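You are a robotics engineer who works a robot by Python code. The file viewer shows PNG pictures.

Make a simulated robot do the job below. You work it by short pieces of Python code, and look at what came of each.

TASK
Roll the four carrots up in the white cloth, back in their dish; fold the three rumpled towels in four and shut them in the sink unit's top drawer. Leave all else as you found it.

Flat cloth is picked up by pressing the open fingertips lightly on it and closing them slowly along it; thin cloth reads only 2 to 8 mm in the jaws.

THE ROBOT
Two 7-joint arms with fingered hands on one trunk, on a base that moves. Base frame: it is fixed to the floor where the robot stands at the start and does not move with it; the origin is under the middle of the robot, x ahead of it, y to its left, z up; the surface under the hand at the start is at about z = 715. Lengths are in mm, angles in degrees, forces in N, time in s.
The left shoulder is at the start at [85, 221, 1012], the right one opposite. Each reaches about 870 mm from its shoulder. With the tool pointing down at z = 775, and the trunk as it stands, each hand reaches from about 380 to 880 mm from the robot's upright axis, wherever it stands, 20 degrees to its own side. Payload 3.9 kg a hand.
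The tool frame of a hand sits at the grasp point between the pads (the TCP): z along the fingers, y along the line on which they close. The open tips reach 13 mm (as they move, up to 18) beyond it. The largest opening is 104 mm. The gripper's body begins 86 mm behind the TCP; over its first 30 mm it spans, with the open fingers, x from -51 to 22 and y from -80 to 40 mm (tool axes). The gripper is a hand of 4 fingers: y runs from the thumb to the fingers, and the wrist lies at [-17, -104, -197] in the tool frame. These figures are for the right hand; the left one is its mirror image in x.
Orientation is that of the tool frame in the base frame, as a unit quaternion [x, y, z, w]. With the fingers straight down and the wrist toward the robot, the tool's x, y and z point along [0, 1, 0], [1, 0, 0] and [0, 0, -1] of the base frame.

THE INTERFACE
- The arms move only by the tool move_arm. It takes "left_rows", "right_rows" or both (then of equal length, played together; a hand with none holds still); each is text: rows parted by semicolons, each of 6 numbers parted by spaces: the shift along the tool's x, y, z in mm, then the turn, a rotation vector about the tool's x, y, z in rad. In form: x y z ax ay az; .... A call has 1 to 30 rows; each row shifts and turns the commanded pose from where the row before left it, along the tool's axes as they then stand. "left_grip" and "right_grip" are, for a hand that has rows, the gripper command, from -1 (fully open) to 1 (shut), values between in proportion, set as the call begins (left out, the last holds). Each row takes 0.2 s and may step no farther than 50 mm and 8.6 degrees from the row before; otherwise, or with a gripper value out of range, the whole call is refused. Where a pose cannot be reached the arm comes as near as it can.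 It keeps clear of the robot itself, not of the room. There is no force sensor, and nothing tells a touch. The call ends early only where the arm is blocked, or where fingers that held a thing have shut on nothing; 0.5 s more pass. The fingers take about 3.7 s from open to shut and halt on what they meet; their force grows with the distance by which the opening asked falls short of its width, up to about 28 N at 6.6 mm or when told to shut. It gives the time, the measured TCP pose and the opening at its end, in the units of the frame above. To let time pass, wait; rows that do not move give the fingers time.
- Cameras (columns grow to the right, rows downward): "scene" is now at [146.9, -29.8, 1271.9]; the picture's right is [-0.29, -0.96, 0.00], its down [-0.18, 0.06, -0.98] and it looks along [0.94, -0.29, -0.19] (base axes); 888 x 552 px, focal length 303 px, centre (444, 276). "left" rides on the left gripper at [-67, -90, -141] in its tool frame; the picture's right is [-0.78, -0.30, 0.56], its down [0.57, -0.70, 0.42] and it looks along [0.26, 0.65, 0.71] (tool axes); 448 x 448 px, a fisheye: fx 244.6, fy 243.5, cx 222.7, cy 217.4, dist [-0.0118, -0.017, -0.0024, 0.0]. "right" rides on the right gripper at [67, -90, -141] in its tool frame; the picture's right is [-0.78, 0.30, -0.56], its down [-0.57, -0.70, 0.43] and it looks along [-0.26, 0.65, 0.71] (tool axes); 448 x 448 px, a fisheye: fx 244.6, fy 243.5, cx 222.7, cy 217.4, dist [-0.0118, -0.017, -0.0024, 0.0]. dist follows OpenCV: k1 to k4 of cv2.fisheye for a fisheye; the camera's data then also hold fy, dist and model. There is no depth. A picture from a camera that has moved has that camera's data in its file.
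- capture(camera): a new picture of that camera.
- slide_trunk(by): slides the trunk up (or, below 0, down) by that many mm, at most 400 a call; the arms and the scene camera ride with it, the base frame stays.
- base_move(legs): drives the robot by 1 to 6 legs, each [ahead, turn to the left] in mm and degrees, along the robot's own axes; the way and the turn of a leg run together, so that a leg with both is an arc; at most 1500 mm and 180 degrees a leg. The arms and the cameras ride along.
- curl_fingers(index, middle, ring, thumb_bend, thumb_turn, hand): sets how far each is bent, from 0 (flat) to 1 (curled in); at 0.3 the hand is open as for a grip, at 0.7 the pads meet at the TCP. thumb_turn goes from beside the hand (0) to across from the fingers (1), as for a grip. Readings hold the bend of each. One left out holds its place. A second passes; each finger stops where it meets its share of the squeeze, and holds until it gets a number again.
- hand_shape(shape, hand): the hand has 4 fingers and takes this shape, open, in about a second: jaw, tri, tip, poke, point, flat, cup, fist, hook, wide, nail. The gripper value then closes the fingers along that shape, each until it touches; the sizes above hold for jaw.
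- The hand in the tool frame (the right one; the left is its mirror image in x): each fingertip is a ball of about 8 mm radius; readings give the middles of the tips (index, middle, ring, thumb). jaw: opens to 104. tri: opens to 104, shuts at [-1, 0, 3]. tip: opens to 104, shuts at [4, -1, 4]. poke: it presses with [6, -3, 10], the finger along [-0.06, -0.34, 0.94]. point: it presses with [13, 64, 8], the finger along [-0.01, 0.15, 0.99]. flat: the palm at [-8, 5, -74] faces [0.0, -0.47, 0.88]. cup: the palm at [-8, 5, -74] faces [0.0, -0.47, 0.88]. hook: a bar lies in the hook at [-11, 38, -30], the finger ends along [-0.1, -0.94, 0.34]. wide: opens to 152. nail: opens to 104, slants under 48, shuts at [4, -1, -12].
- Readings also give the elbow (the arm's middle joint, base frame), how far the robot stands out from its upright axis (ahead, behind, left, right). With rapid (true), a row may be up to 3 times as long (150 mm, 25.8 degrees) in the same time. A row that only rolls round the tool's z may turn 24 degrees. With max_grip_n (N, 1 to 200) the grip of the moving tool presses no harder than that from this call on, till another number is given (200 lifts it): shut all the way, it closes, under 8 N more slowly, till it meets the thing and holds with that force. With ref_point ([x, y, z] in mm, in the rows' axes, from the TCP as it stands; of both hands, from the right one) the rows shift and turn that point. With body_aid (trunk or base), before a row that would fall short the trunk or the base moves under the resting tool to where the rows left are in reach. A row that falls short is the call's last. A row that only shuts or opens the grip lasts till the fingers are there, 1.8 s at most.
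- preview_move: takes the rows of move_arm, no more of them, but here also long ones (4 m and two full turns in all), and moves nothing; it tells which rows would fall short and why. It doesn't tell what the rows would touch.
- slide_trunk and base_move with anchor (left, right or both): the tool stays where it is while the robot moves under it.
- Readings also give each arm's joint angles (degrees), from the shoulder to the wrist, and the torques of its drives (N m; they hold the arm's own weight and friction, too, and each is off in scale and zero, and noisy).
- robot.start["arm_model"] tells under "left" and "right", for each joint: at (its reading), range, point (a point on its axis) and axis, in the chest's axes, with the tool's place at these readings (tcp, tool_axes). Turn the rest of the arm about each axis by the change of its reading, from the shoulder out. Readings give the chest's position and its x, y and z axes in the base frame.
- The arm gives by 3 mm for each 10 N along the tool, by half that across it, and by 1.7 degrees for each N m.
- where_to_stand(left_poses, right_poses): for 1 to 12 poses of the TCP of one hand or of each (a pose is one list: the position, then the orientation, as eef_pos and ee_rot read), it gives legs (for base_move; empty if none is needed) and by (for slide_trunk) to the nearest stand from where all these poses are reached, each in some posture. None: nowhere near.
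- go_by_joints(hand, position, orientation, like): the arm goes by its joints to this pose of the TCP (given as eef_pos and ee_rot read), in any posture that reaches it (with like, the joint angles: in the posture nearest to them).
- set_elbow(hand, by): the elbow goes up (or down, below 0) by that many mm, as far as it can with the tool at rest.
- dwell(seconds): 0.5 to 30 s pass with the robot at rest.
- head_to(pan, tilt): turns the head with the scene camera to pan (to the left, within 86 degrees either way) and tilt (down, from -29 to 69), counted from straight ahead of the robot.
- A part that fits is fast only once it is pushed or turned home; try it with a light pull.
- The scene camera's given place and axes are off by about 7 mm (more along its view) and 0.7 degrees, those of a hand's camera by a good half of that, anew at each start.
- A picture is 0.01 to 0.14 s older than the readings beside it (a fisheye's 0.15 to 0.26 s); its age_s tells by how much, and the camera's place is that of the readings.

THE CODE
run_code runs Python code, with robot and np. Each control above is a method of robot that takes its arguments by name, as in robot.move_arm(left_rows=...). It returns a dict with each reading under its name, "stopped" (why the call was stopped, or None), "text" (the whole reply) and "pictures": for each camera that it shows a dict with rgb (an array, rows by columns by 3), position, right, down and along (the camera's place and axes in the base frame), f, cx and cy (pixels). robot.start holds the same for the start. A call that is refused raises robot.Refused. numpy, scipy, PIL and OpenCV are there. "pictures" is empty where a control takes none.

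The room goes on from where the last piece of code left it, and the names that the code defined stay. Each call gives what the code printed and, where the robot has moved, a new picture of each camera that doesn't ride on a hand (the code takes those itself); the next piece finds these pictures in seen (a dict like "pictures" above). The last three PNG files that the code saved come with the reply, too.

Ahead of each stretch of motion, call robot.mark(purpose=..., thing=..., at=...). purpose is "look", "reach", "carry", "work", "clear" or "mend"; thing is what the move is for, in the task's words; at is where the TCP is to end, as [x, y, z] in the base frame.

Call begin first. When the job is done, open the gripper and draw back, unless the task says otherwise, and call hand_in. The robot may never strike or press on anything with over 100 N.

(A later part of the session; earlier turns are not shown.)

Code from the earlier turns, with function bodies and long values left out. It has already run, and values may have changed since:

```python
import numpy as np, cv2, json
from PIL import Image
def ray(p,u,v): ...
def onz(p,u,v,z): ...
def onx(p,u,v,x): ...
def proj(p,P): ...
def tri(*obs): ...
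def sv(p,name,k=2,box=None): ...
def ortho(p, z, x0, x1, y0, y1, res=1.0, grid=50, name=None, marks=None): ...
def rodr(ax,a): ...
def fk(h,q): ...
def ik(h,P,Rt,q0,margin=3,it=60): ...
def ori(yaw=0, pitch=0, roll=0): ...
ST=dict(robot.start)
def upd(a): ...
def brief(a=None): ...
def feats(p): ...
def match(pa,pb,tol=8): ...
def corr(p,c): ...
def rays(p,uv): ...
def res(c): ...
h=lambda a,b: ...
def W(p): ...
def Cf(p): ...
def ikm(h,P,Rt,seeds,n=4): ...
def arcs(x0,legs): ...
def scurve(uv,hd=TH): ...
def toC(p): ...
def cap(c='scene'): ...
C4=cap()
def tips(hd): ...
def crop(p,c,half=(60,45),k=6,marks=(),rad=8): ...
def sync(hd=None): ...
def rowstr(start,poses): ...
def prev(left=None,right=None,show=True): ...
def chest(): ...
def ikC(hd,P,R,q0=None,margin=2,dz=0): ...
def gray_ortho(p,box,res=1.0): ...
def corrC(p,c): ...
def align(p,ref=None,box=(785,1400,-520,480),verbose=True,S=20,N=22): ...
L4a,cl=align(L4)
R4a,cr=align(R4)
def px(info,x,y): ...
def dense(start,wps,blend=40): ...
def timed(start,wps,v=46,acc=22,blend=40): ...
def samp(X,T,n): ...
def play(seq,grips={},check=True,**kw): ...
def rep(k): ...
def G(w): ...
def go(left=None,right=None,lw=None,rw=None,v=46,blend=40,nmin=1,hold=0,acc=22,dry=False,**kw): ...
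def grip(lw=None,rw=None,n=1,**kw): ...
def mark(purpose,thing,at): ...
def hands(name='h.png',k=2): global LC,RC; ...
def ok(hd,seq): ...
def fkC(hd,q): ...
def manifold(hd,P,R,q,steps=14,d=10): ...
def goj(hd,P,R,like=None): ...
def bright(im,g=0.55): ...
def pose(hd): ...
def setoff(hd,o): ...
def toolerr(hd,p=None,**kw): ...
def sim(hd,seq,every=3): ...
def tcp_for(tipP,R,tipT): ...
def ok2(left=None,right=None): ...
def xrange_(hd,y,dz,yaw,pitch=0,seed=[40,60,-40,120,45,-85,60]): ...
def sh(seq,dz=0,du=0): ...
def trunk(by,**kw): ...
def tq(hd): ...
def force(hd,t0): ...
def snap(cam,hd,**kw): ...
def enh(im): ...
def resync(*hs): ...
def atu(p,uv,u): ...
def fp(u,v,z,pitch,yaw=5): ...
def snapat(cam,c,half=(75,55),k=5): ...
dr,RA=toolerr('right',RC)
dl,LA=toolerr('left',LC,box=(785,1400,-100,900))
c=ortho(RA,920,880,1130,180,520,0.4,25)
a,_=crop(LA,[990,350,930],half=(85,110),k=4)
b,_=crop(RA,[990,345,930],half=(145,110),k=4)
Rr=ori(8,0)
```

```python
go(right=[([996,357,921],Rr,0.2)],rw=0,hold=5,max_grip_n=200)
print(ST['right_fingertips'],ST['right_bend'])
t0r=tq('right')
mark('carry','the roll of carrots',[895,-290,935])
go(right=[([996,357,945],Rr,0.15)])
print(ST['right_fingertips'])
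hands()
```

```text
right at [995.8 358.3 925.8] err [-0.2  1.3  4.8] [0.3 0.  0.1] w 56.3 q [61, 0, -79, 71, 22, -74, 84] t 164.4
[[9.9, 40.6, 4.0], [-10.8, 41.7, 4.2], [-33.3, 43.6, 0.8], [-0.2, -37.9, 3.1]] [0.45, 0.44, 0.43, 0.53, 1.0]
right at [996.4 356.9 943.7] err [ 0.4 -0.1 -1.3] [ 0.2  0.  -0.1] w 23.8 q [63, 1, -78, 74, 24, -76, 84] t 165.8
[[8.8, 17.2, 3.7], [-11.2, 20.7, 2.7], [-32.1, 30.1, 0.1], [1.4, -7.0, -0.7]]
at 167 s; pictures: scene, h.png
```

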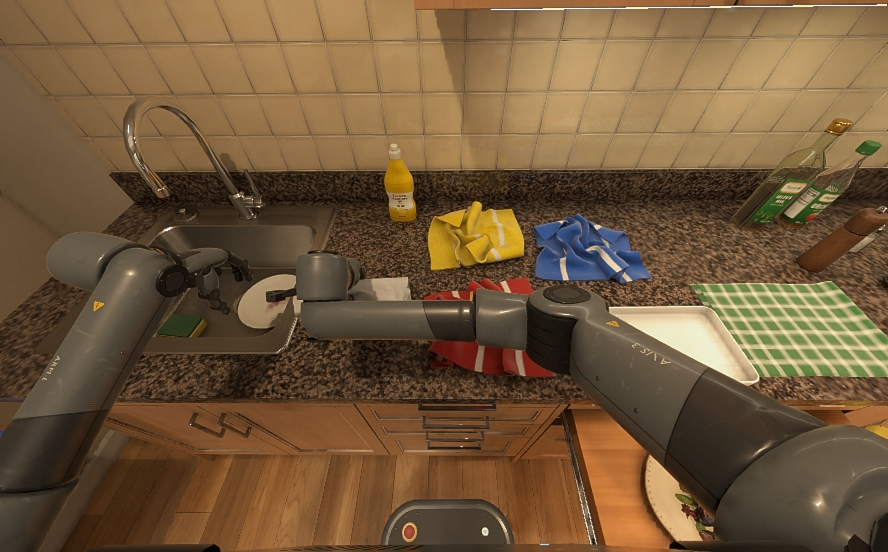

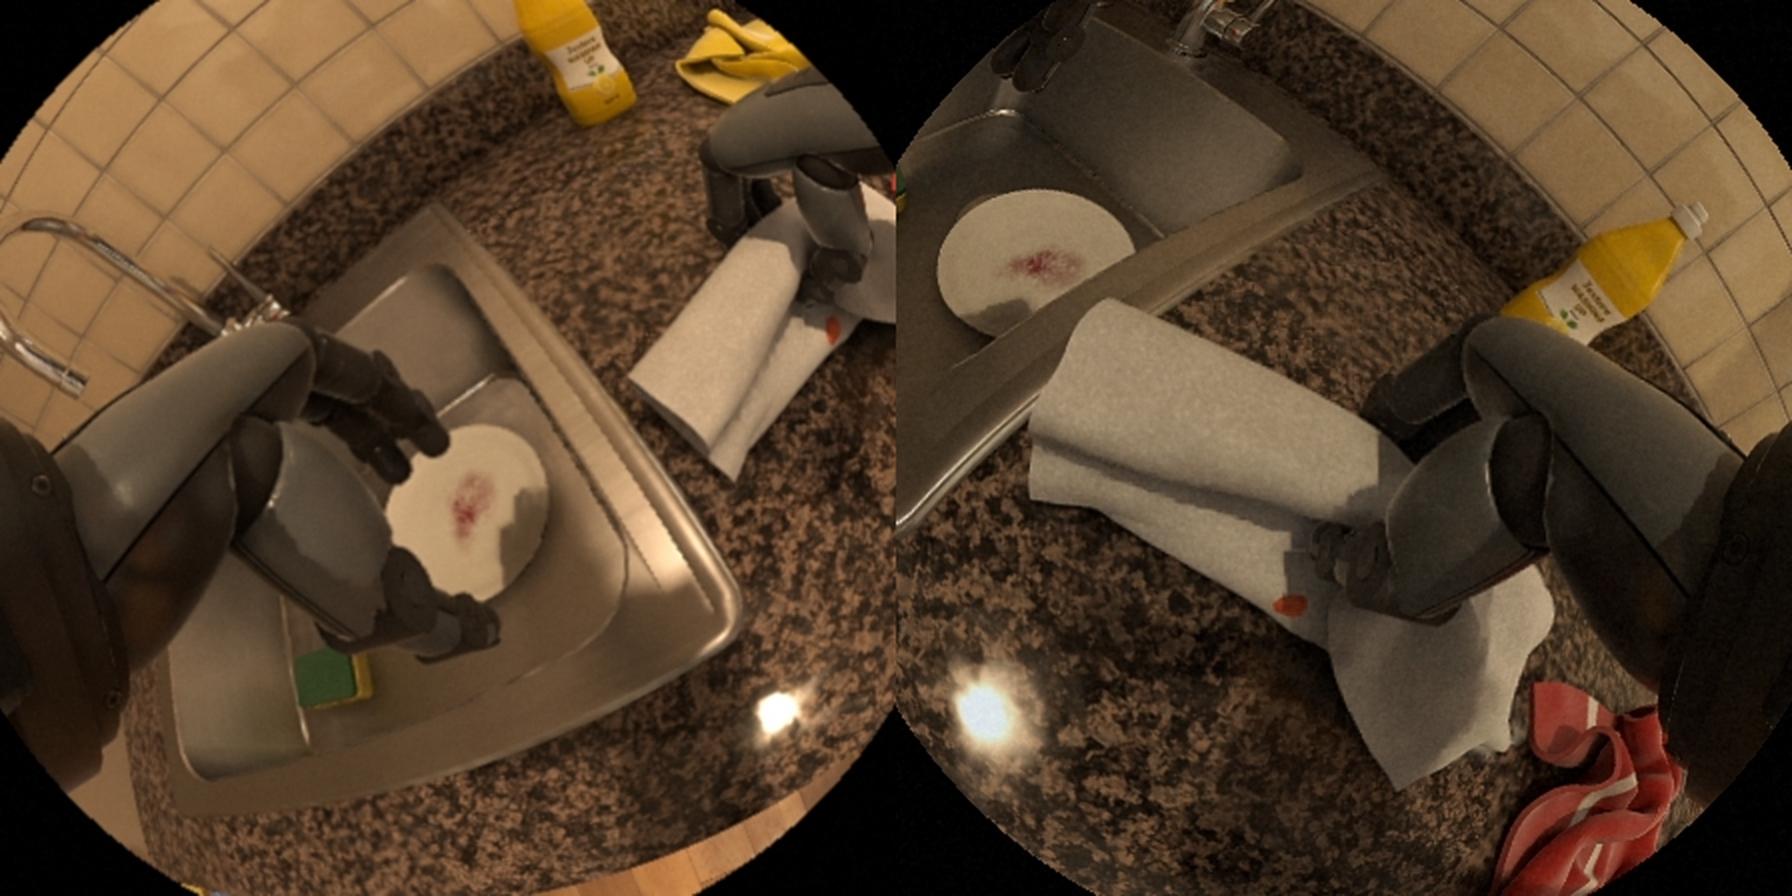

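```python
go(right=[([996,357,985],Rr,0.15)])
print(ST['right_fingertips'],force('right',t0r))
hands()
```

```text
right at [996.  357.1 984.9] err [-0.   0.1 -0.1] [ 0.3 -0.1  0.1] w 11.9 q [65, 2, -74, 78, 25, -81, 82] t 168.9
[[7.6, 14.2, 3.5], [-11.0, 15.3, 4.0], [-31.2, 15.2, -0.7], [-1.0, -6.2, -0.2]] [ 1.9  0.4 13. ]
at 170 s; pictures: scene, h.png
```

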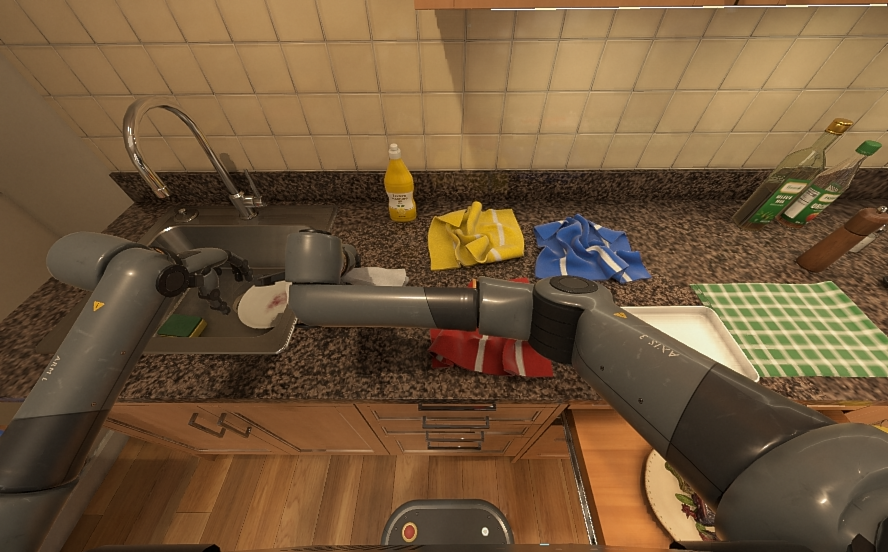

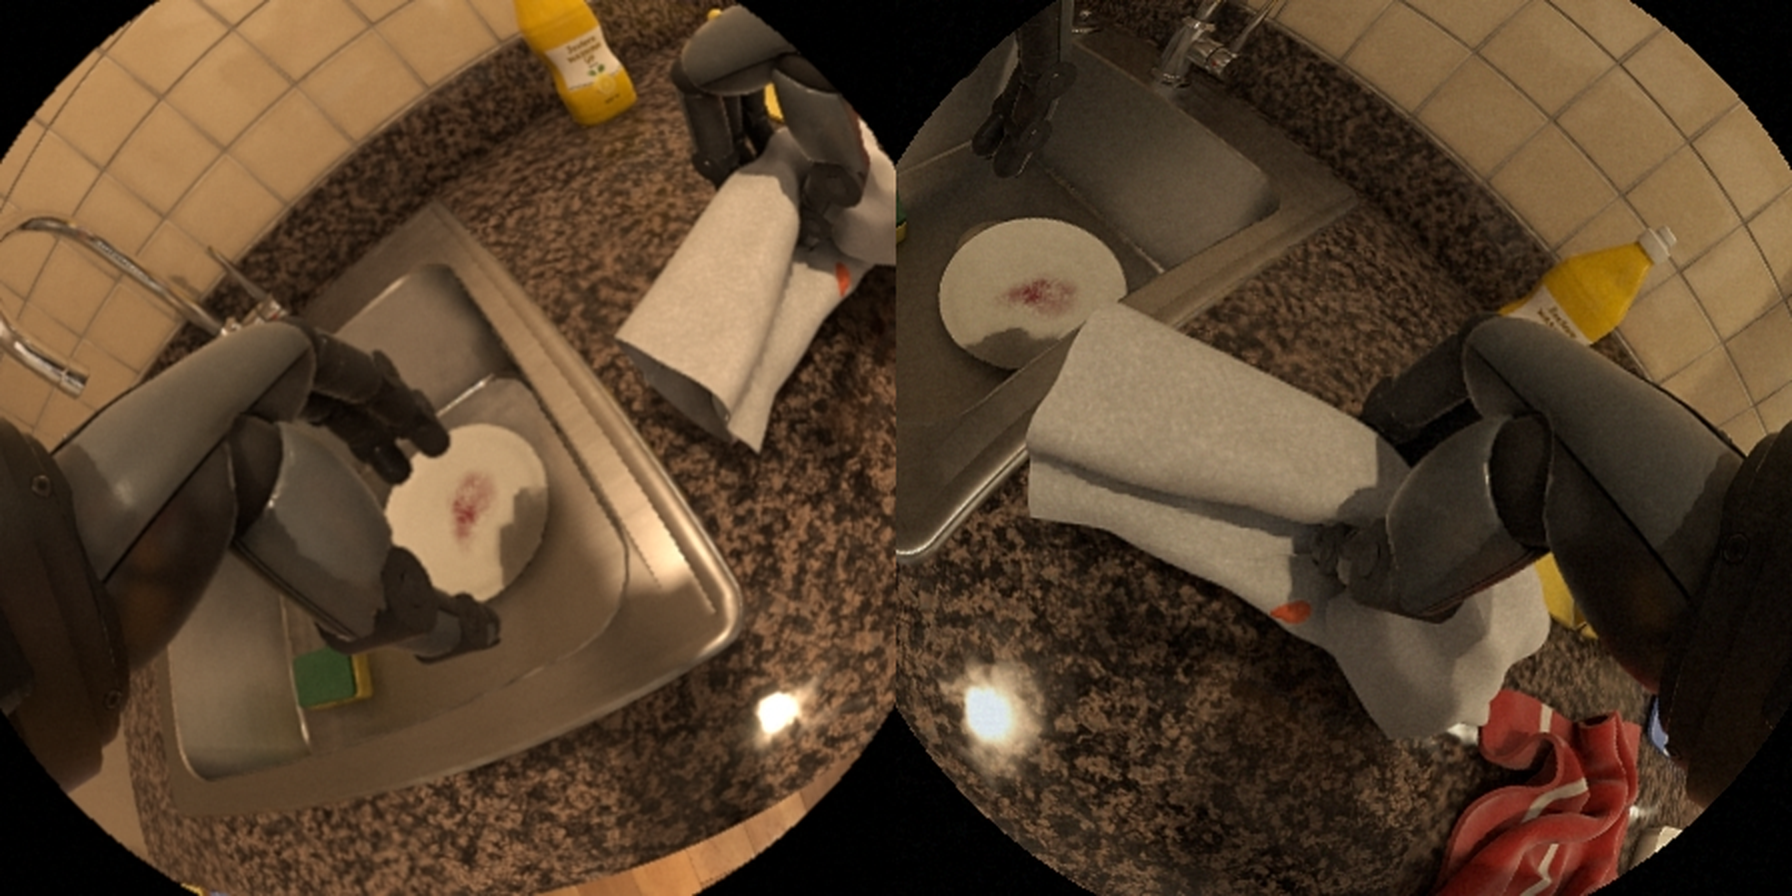

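```python
wp=[([996,352,1040],Rr),([985,120,1048],ori(4,0)),([960,-130,1048],ori(0,0)),([895,-278,1040],ori(0,0)),([893,-278,990],ori(0,0))]
go(right=wp,v=28,acc=8,blend=50)
print(ST['right_fingertips'])
hands(); C=cap()
dr,RA=toolerr('right',RC)
a=ortho(C,945,770,1020,-480,-120,0.4,25); b=ortho(RA,945,770,1020,-480,-120,0.4,25); Image.fromarray(np.hstack([a,b])).save('o.png')
```

```text
right at [ 893.7 -278.9  987.4] err [ 0.7 -0.9 -2.6] [0.  0.  0.1] w 11.8 q [23, 120, -71, 128, 9, -12, 97] t 176.7
[[7.6, 14.2, 3.5], [-11.0, 15.3, 4.0], [-31.2, 15.2, -0.7], [-1.0, -6.2, -0.2]]
n 133 med 0.1 c [ 0.1  -0.8   0.28  2.26 -0.69 -1.24]
right camera says TCP shift [ 4.6 -0.  -0.1] OFF [4.3 1.4 0.8]
at 177 s; pictures: scene, h.png, o.png
```

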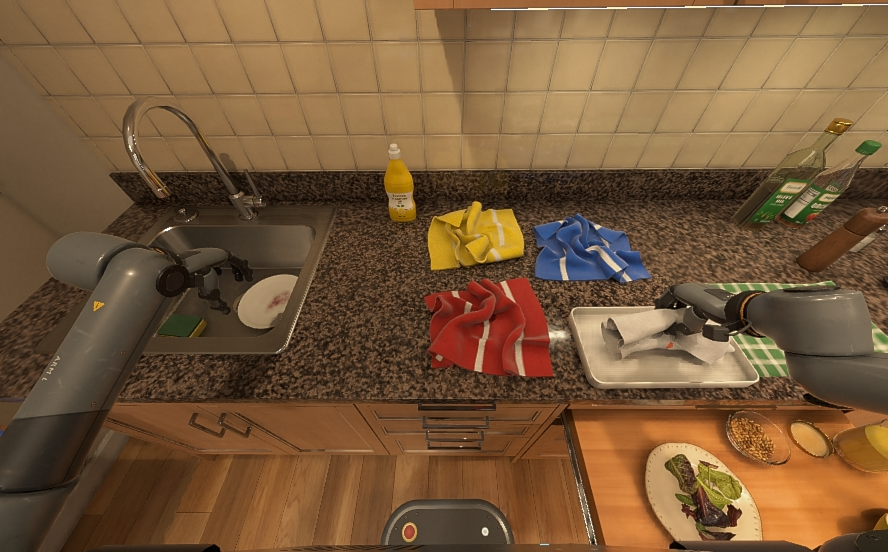

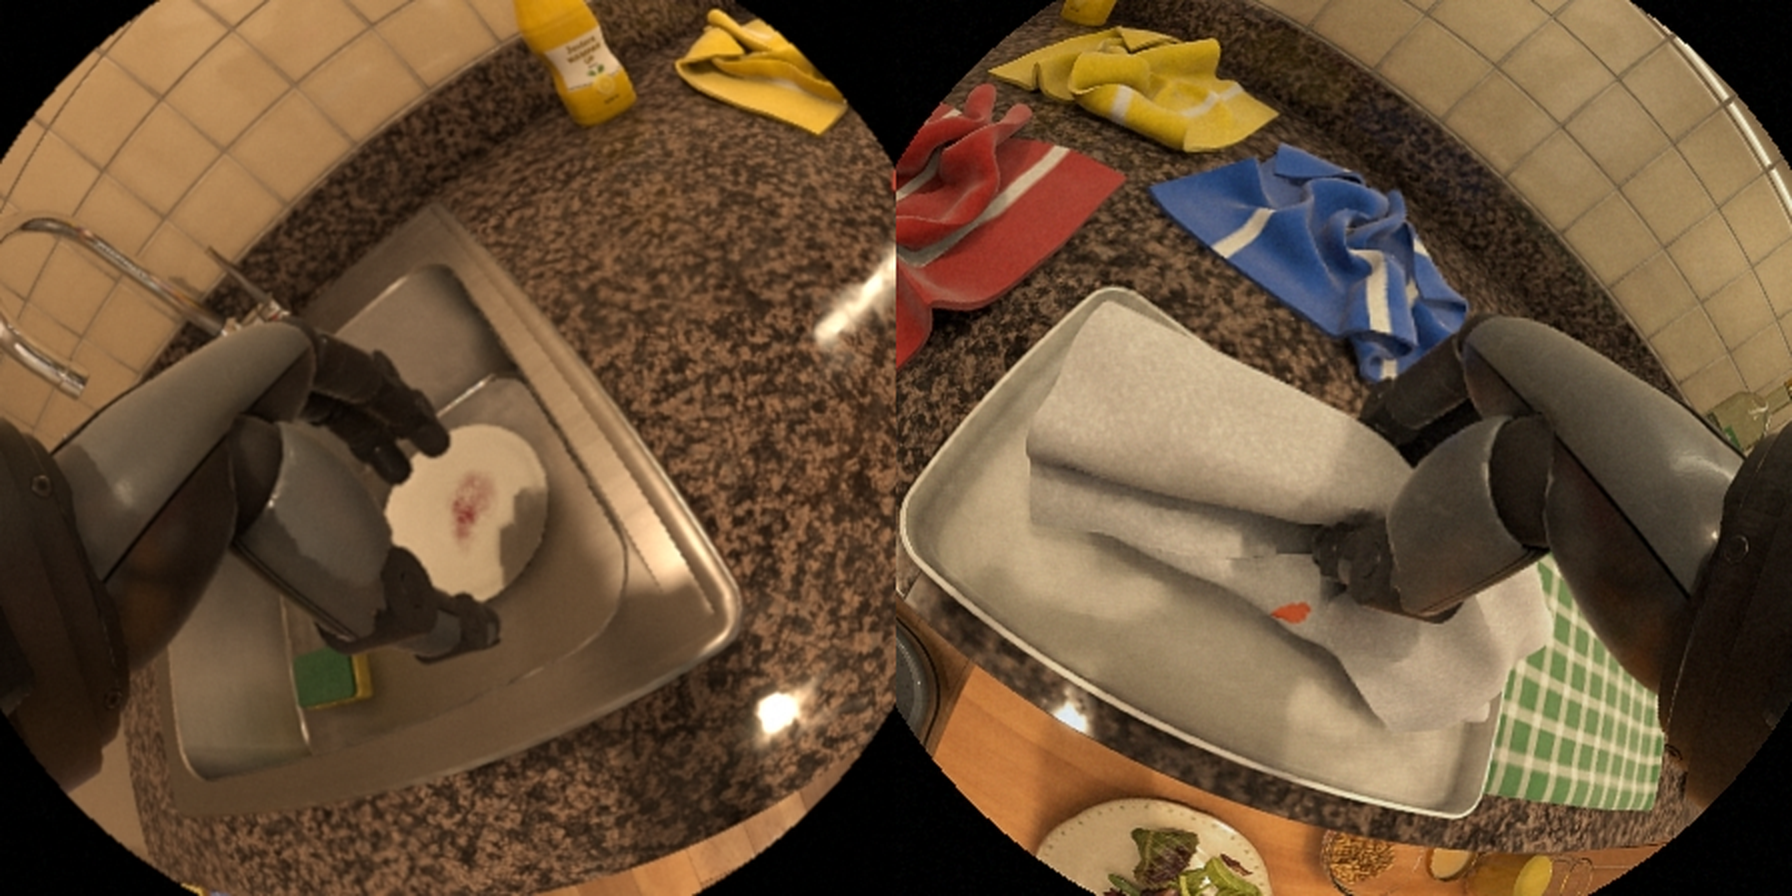

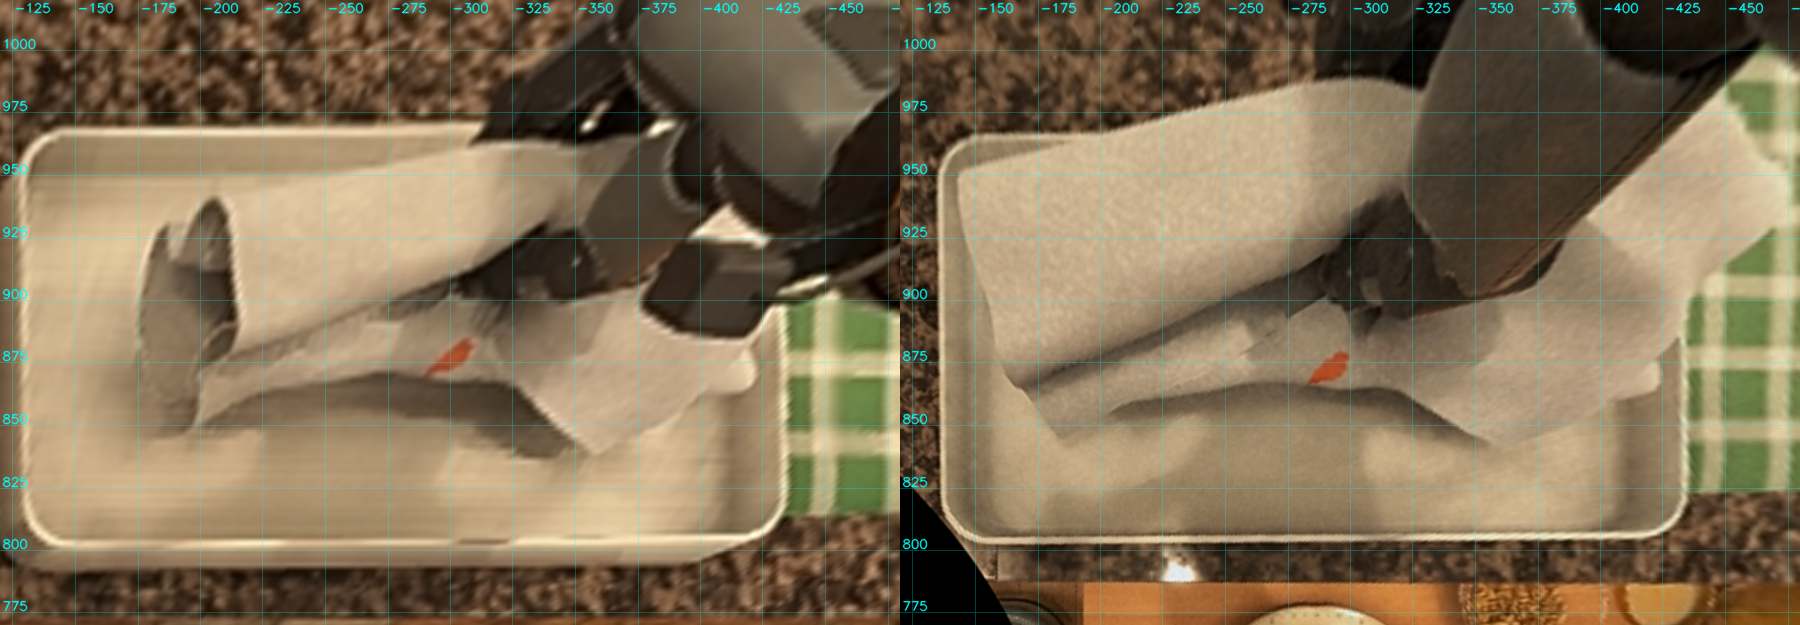

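```python
setoff('right',[4.6,-1,0]); resync('right')
wp=[([903,-270,955],ori(-3,3)),([893,-270,945],ori(-3,12)),([884,-270,941],ori(-3,20))]
s_=go(right=wp,v=10,blend=8,dry=True); sim('right',s_['right'])
go(right=wp,v=10,blend=8)
hands('h0.png',1.5); C=cap()
b,_=crop(C,[890,-290,935],half=(100,52),k=8); Image.fromarray(b).save('b.png')
```

```text
14 rows: ['every row is in reach', 'right fingertips at the last pose, as now bent (base frame): [[865.0, -345.0, 944.0], [864.0, -364.0, 943.0], [859.0, -384.0, 948.0], [844.0, -352.0, 940.0]]']
right [ 896. -279.  979.] [ 25 118 -74 127   5 -14 100] 0.4 elb [ 535. -353. 1409.]
right [ 902. -270.  954.] [ 27 113 -78 124 -10 -18 114] 0.4 elb [ 545. -362. 1385.]
right [ 897. -270.  949.] [ 26 113 -81 121 -34 -20 137] 0.4 elb [ 544. -362. 1384.]
right [ 891. -270.  944.] [ 25 112 -83 120 -49 -25 150] 0.1 elb [ 544. -363. 1381.]
right [ 886. -270.  942.] [ 24 112 -84 120 -58 -31 157] 0.5 elb [ 544. -364. 1377.]
right [ 884. -270.  941.] [ 23 111 -85 119 -60 -33 159] 0.4 elb [ 545. -365. 1376.]
right at [ 885.6 -268.7  948.1] err [1.6 1.3 7.1] [ 0.2 -0.3  0.1] w 11.8 q [24, 112, -85, 120, -60, -33, 160] t 180.2
at 180 s; pictures: scene, h0.png, b.png
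```

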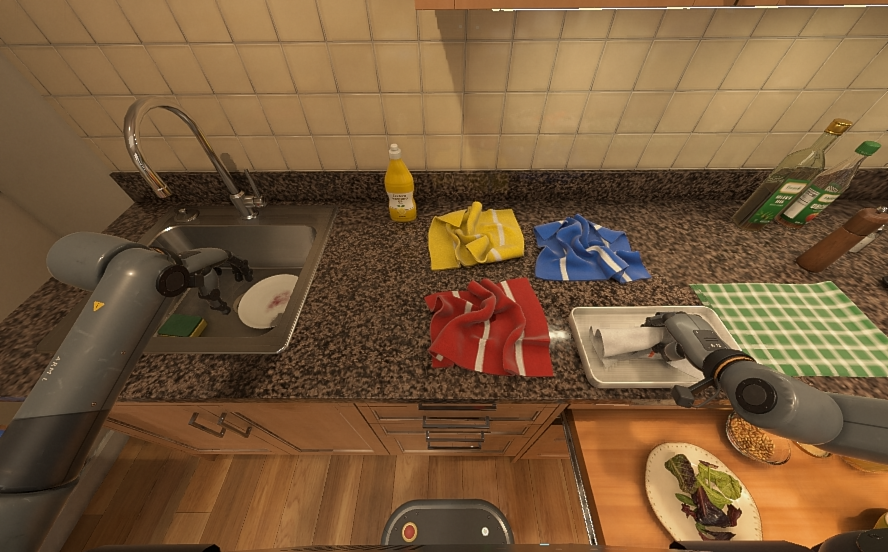

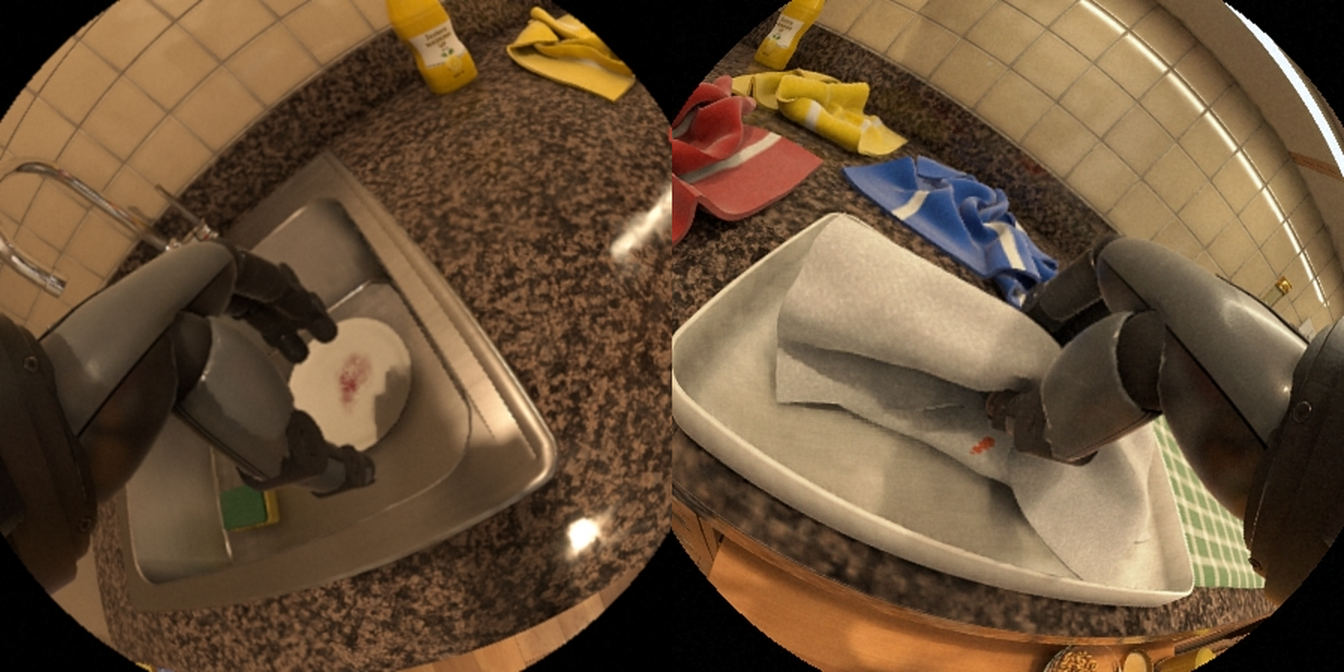

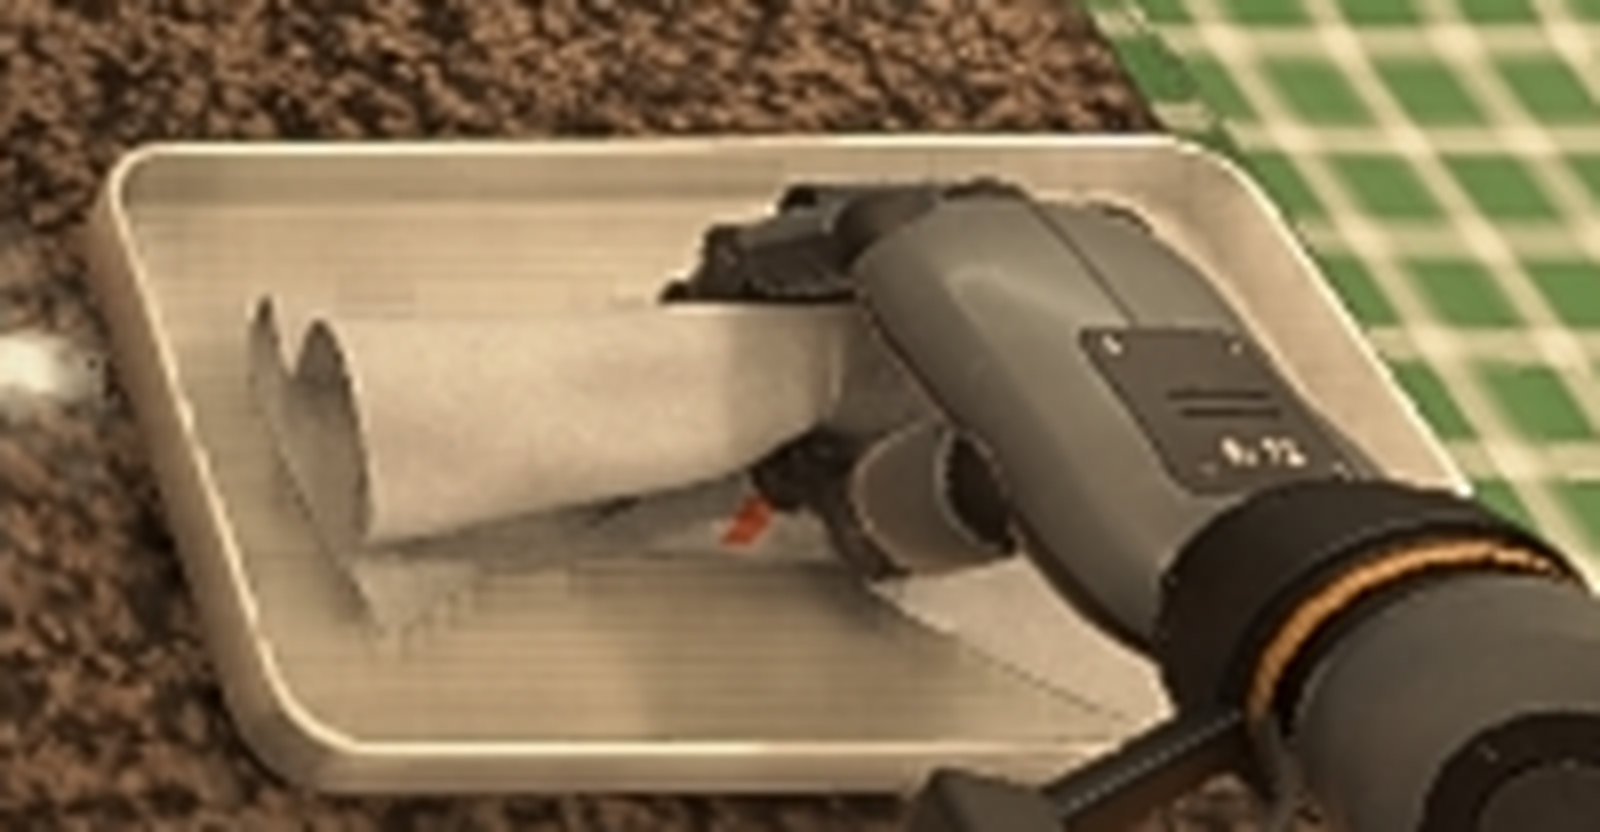

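```python
mark('clear','the roll of carrots',[930,-200,1040])
go(right=[([885,-270,949],ori(-3,18))],rw=80,nmin=13)
hands('h0.png',1.5)
go(right=[([888,-270,1000],ori(-3,10)),([925,-230,1040],ori(-3,0))],v=25,blend=20)
hands(); C=cap()
b,_=crop(C,[890,-290,935],half=(100,52),k=8); Image.fromarray(b).save('b.png')
```

```text
right at [ 885.  -269.6  950.2] err [-0.   0.4  1.2] [-0.  -0.2 -0. ] w 79.2 q [25, 114, -84, 121, -58, -30, 158] t 183.1
right at [ 925.  -229.2 1041. ] err [0.  0.8 1. ] [0.2 0.  0.2] w 79.2 q [-6, 131, -32, 134, 25, -16, 102] t 184.8
at 185 s; pictures: scene, h0.png, h.png, b.png
```

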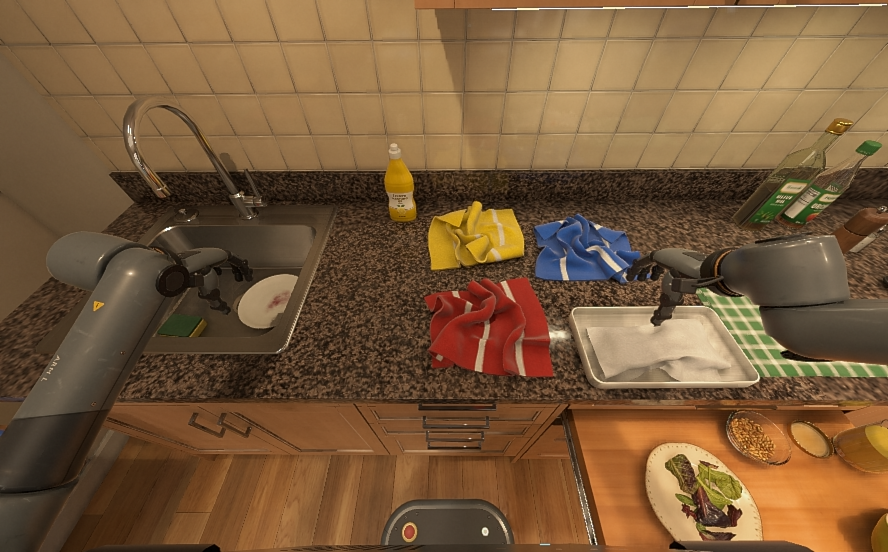

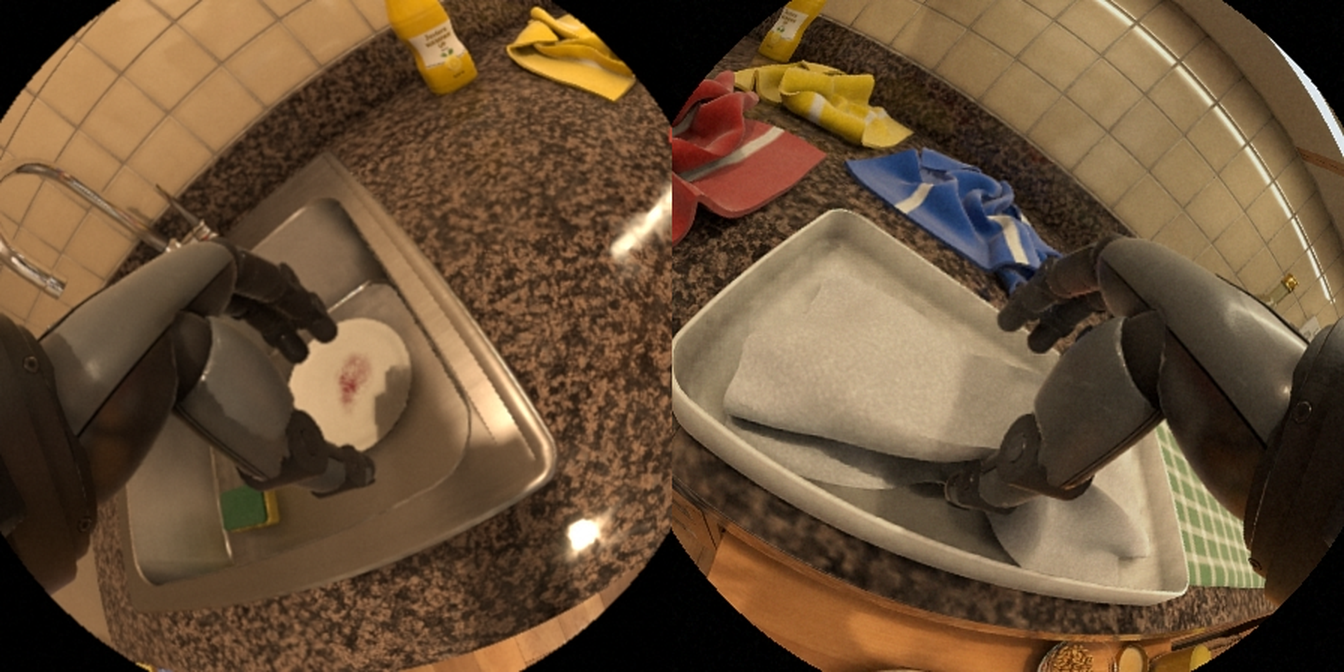

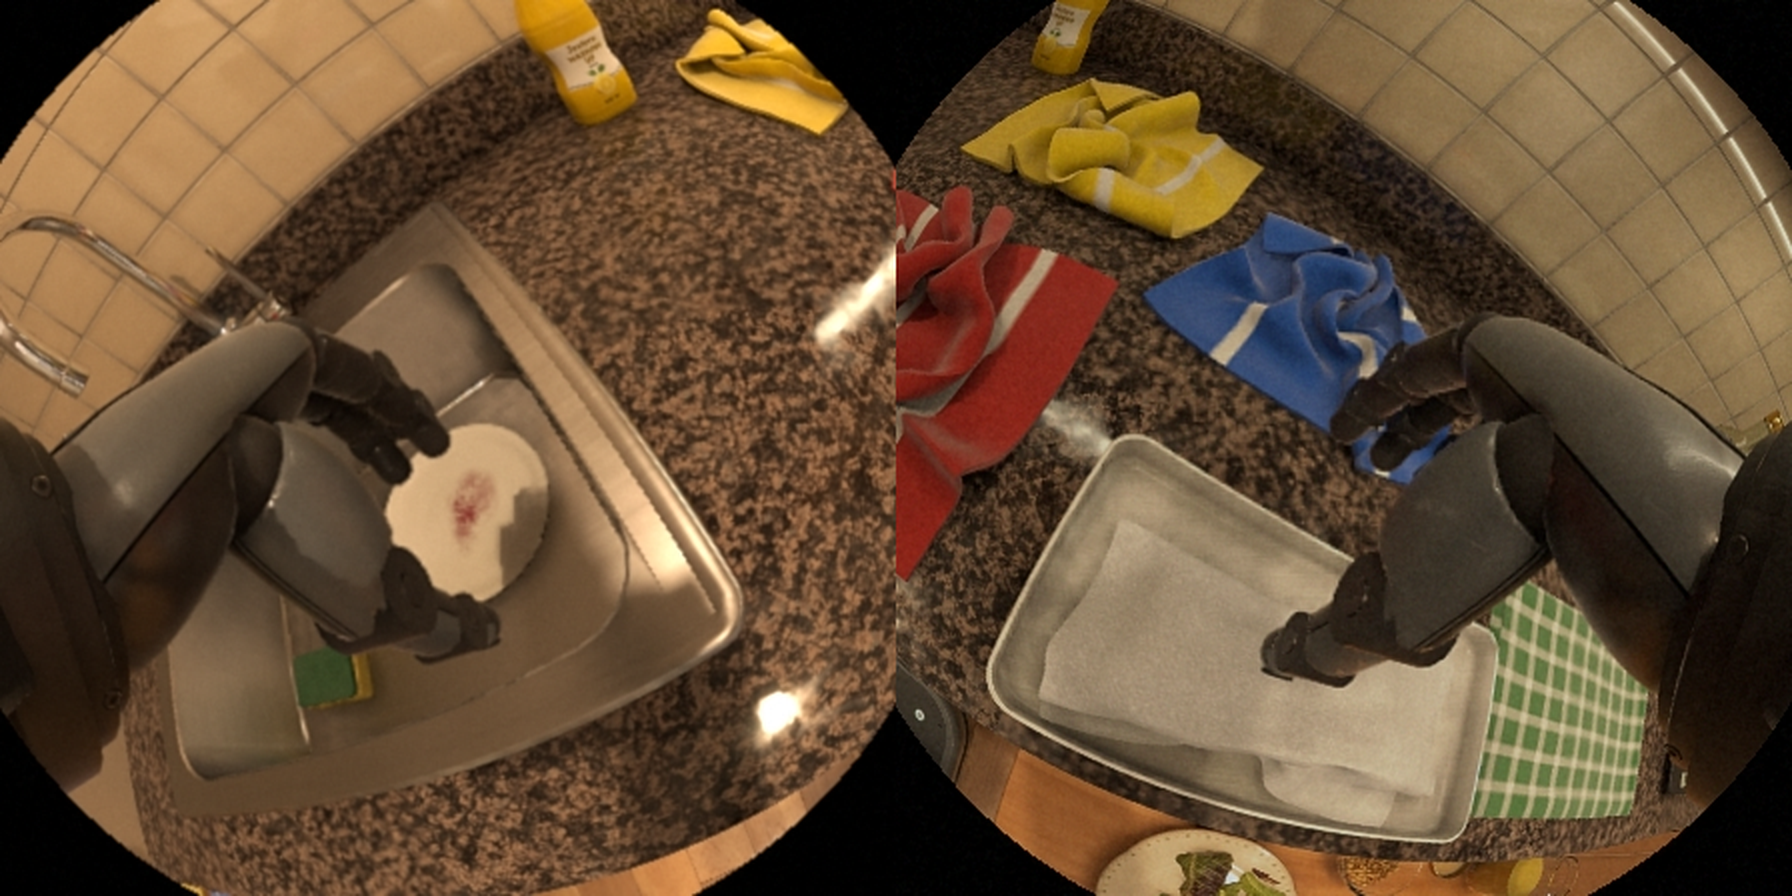

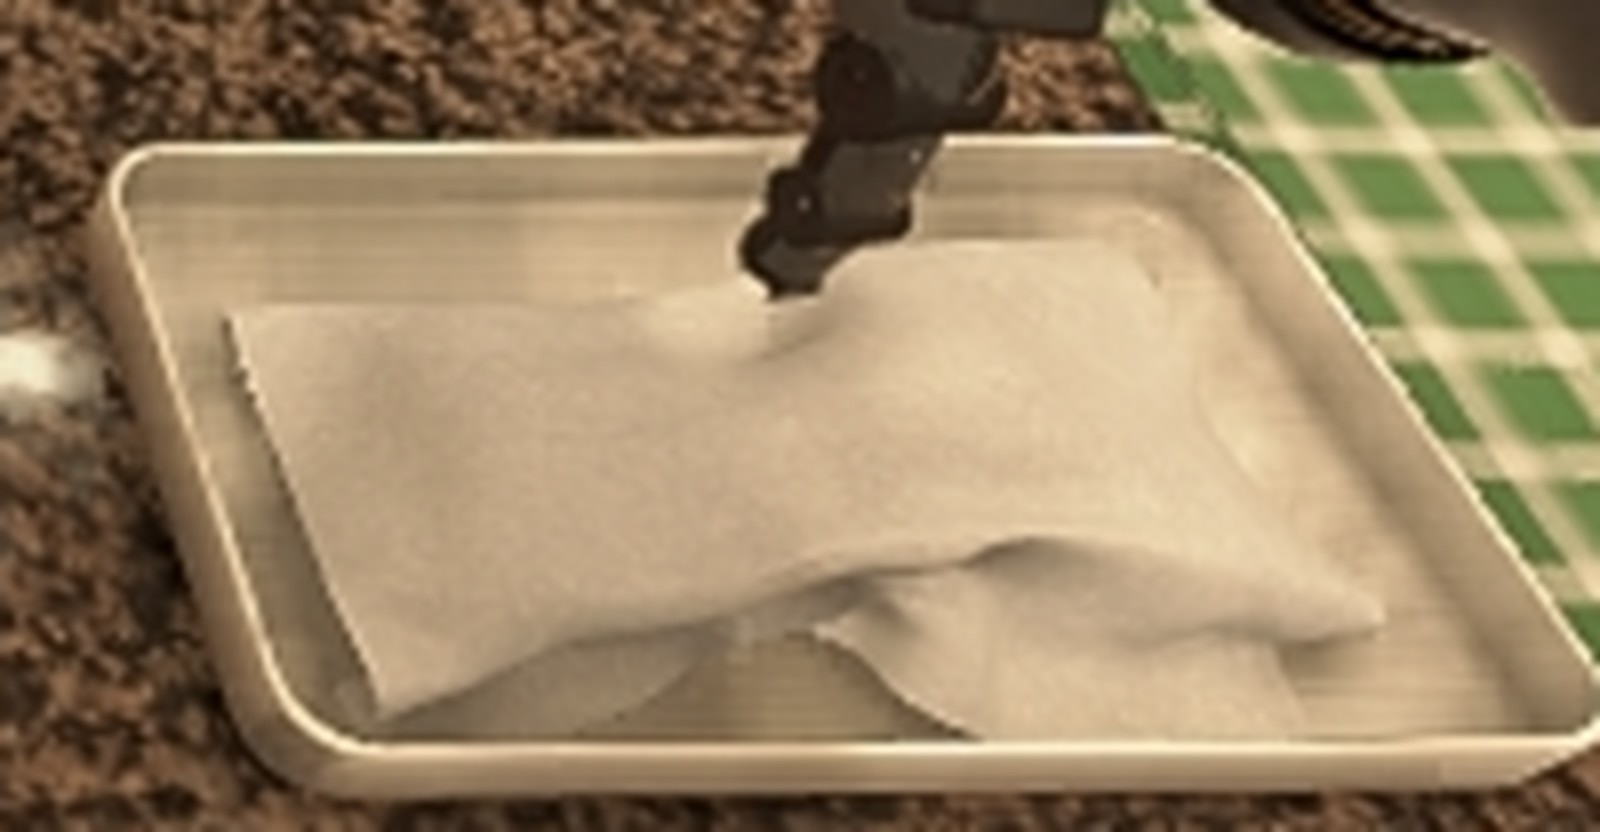

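```python
dr,RA=toolerr('right',RC)
a=ortho(C,925,770,1020,-480,-120,0.4,25); b=ortho(RA,925,770,1020,-480,-120,0.4,25); Image.fromarray(enh(np.hstack([a,b]))).save('o.png')
b,ib=crop(RA,[880,-285,930],half=(130,95),k=6); Image.fromarray(enh(b)).save('b.png'); print(ib)
```

```text
n 185 med 0.12 c [ 0.15 -0.68  0.35  1.19 -0.94 -0.63]
right camera says TCP shift [ 3.3 -0.   0.2] OFF [ 4.6 -1.   0. ]
(67, 251, 6)
at 185 s; pictures: o.png, b.png
```

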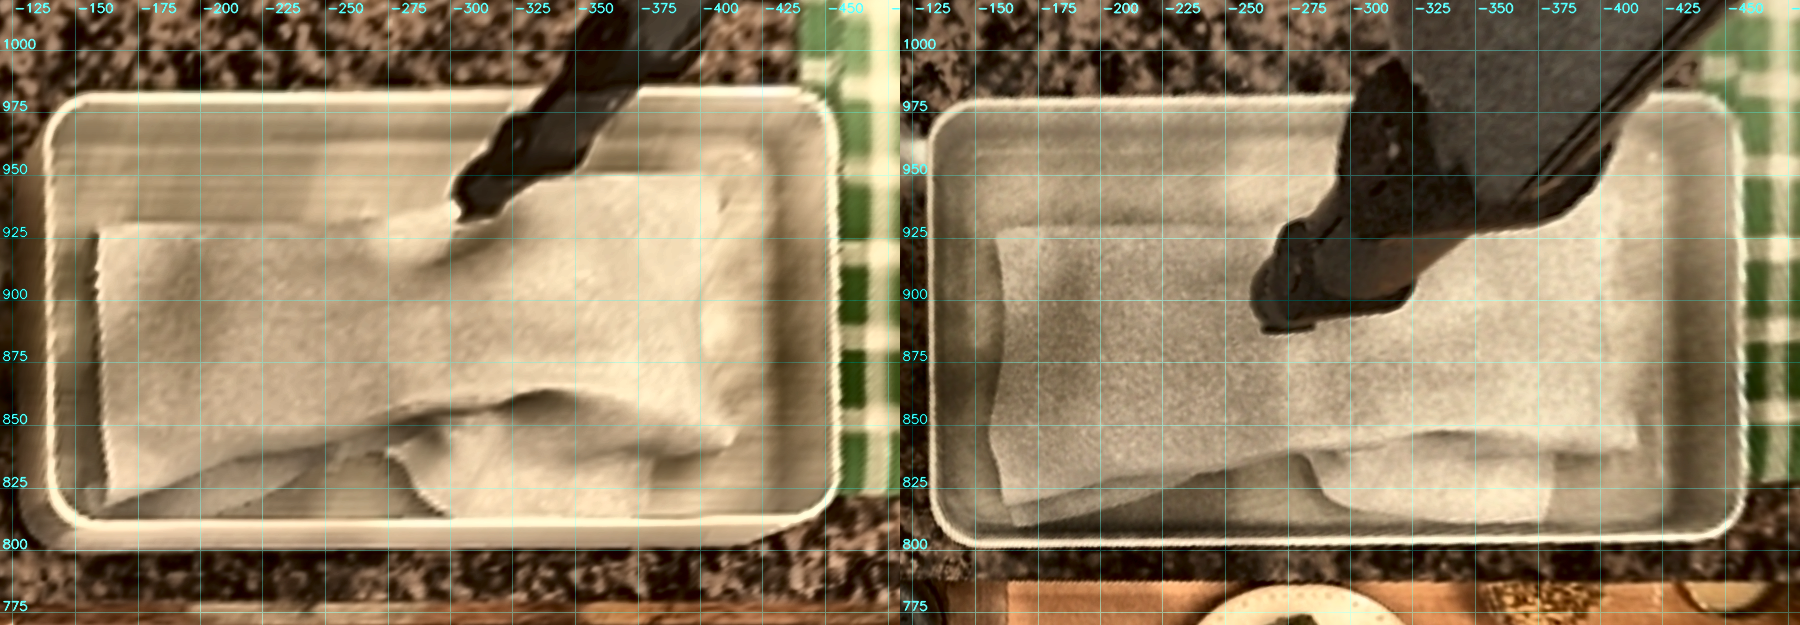

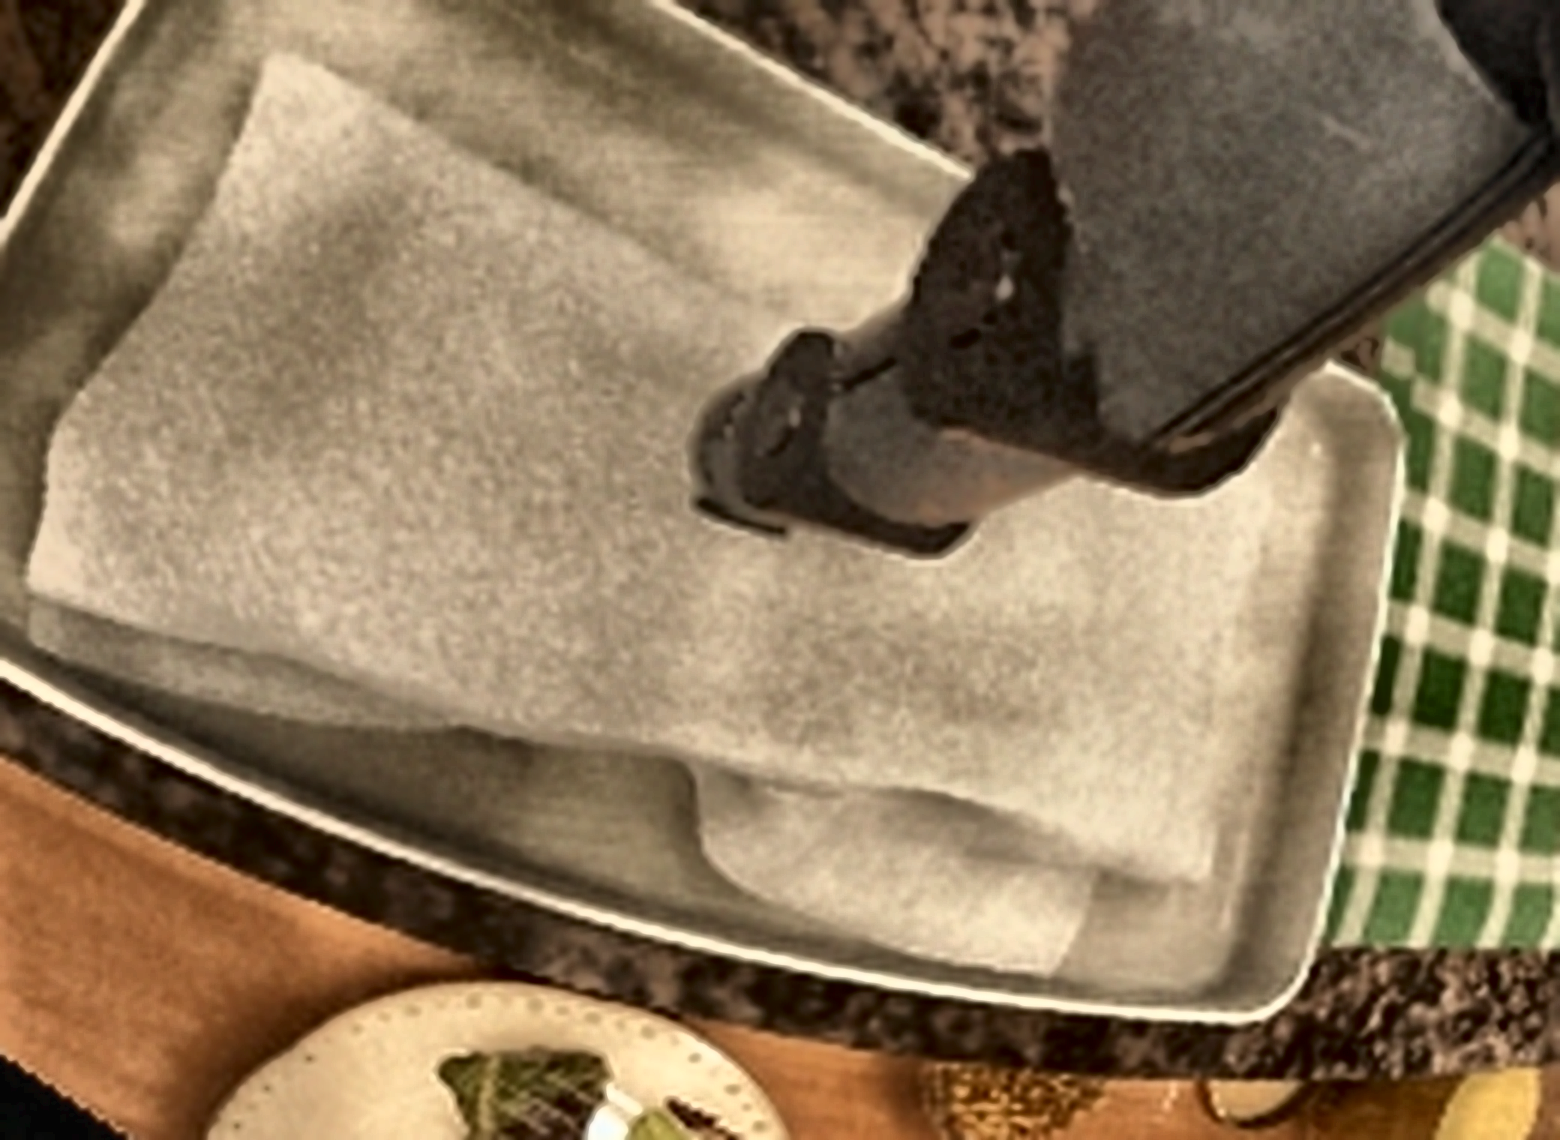

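```python
C=cap()
a=ortho(C,912,790,1130,-110,230,0.4,25); b,_=crop(C,[960,55,920],half=(85,85),k=5)
Image.fromarray(np.hstack([a,b])).save('o.png')
print('far left',tri((C4,*h(845,543)),(L4a,*h(805,460))),'far right',tri((C4,*h(1071,504)),(R4a,*h(1174-896,493))))
wr=[([990,-150,1030],ori(0,0)),([1050,-42,985],ori(0,0))]
wl=[([990,350,1020],ori(0,0)),([1000,180,985],ori(0,0))]
s_=go(left=wl,right=wr,dry=True); sim('right',s_['right']); sim('left',s_['left'])
```

```text
far left (array([1019.8,  189.5,  914.1]), [0.4, 0.4]) far right (array([1080.1,  -61.8,  913.9]), [2.3, 2.3])
11 rows: ['every row is in reach', 'left fingertips at the last pose, as now bent (base frame): [[1058.0, 69.0, 986.0], [1061.0, 89.0, 986.0], [1016.0, 113.0, 1044.0], [979.0, 86.0, 987.0]]']
right [ 929. -225. 1039.] [ -9 130 -29 133  26 -18 101] 0.1 elb [ 568. -315. 1466.]
right [ 971. -173. 1033.] [-38 133   6 127  33 -23 101] 0.1 elb [ 620. -306. 1454.]
right [1016. -103. 1010.] [-60 145  30 118  36 -27 108] 0.2 elb [ 689. -268. 1437.]
right [1047.  -47.  987.] [-64 145  35 117  31 -26 112] 47.4 elb [ 694. -269. 1429.]
right [1050.  -42.  985.] [-64 145  35 117  31 -26 112] 52.6 elb [ 694. -269. 1429.]
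left [ 958.  548. 1011.] [ -4  47   7 120  41 -75  16] 0.2 elb [ 530.  575. 1097.]
left [ 976.  433. 1016.] [  5  43 -10 125  29 -82  30] 0.0 elb [ 575.  553. 1082.]
left [ 993.  306. 1011.] [ 18  34 -29 122  16 -88  43] 0.0 elb [ 637.  506. 1067.]
left [999. 192. 987.] [ 26  22 -43 111   6 -90  53] 0.0 elb [ 679.  442. 1059.]
left [1000.  180.  985.] [ 27  21 -44 110   5 -90  54] 0.3 elb [ 683.  434. 1059.]
at 185 s; pictures: scene, o.png
```

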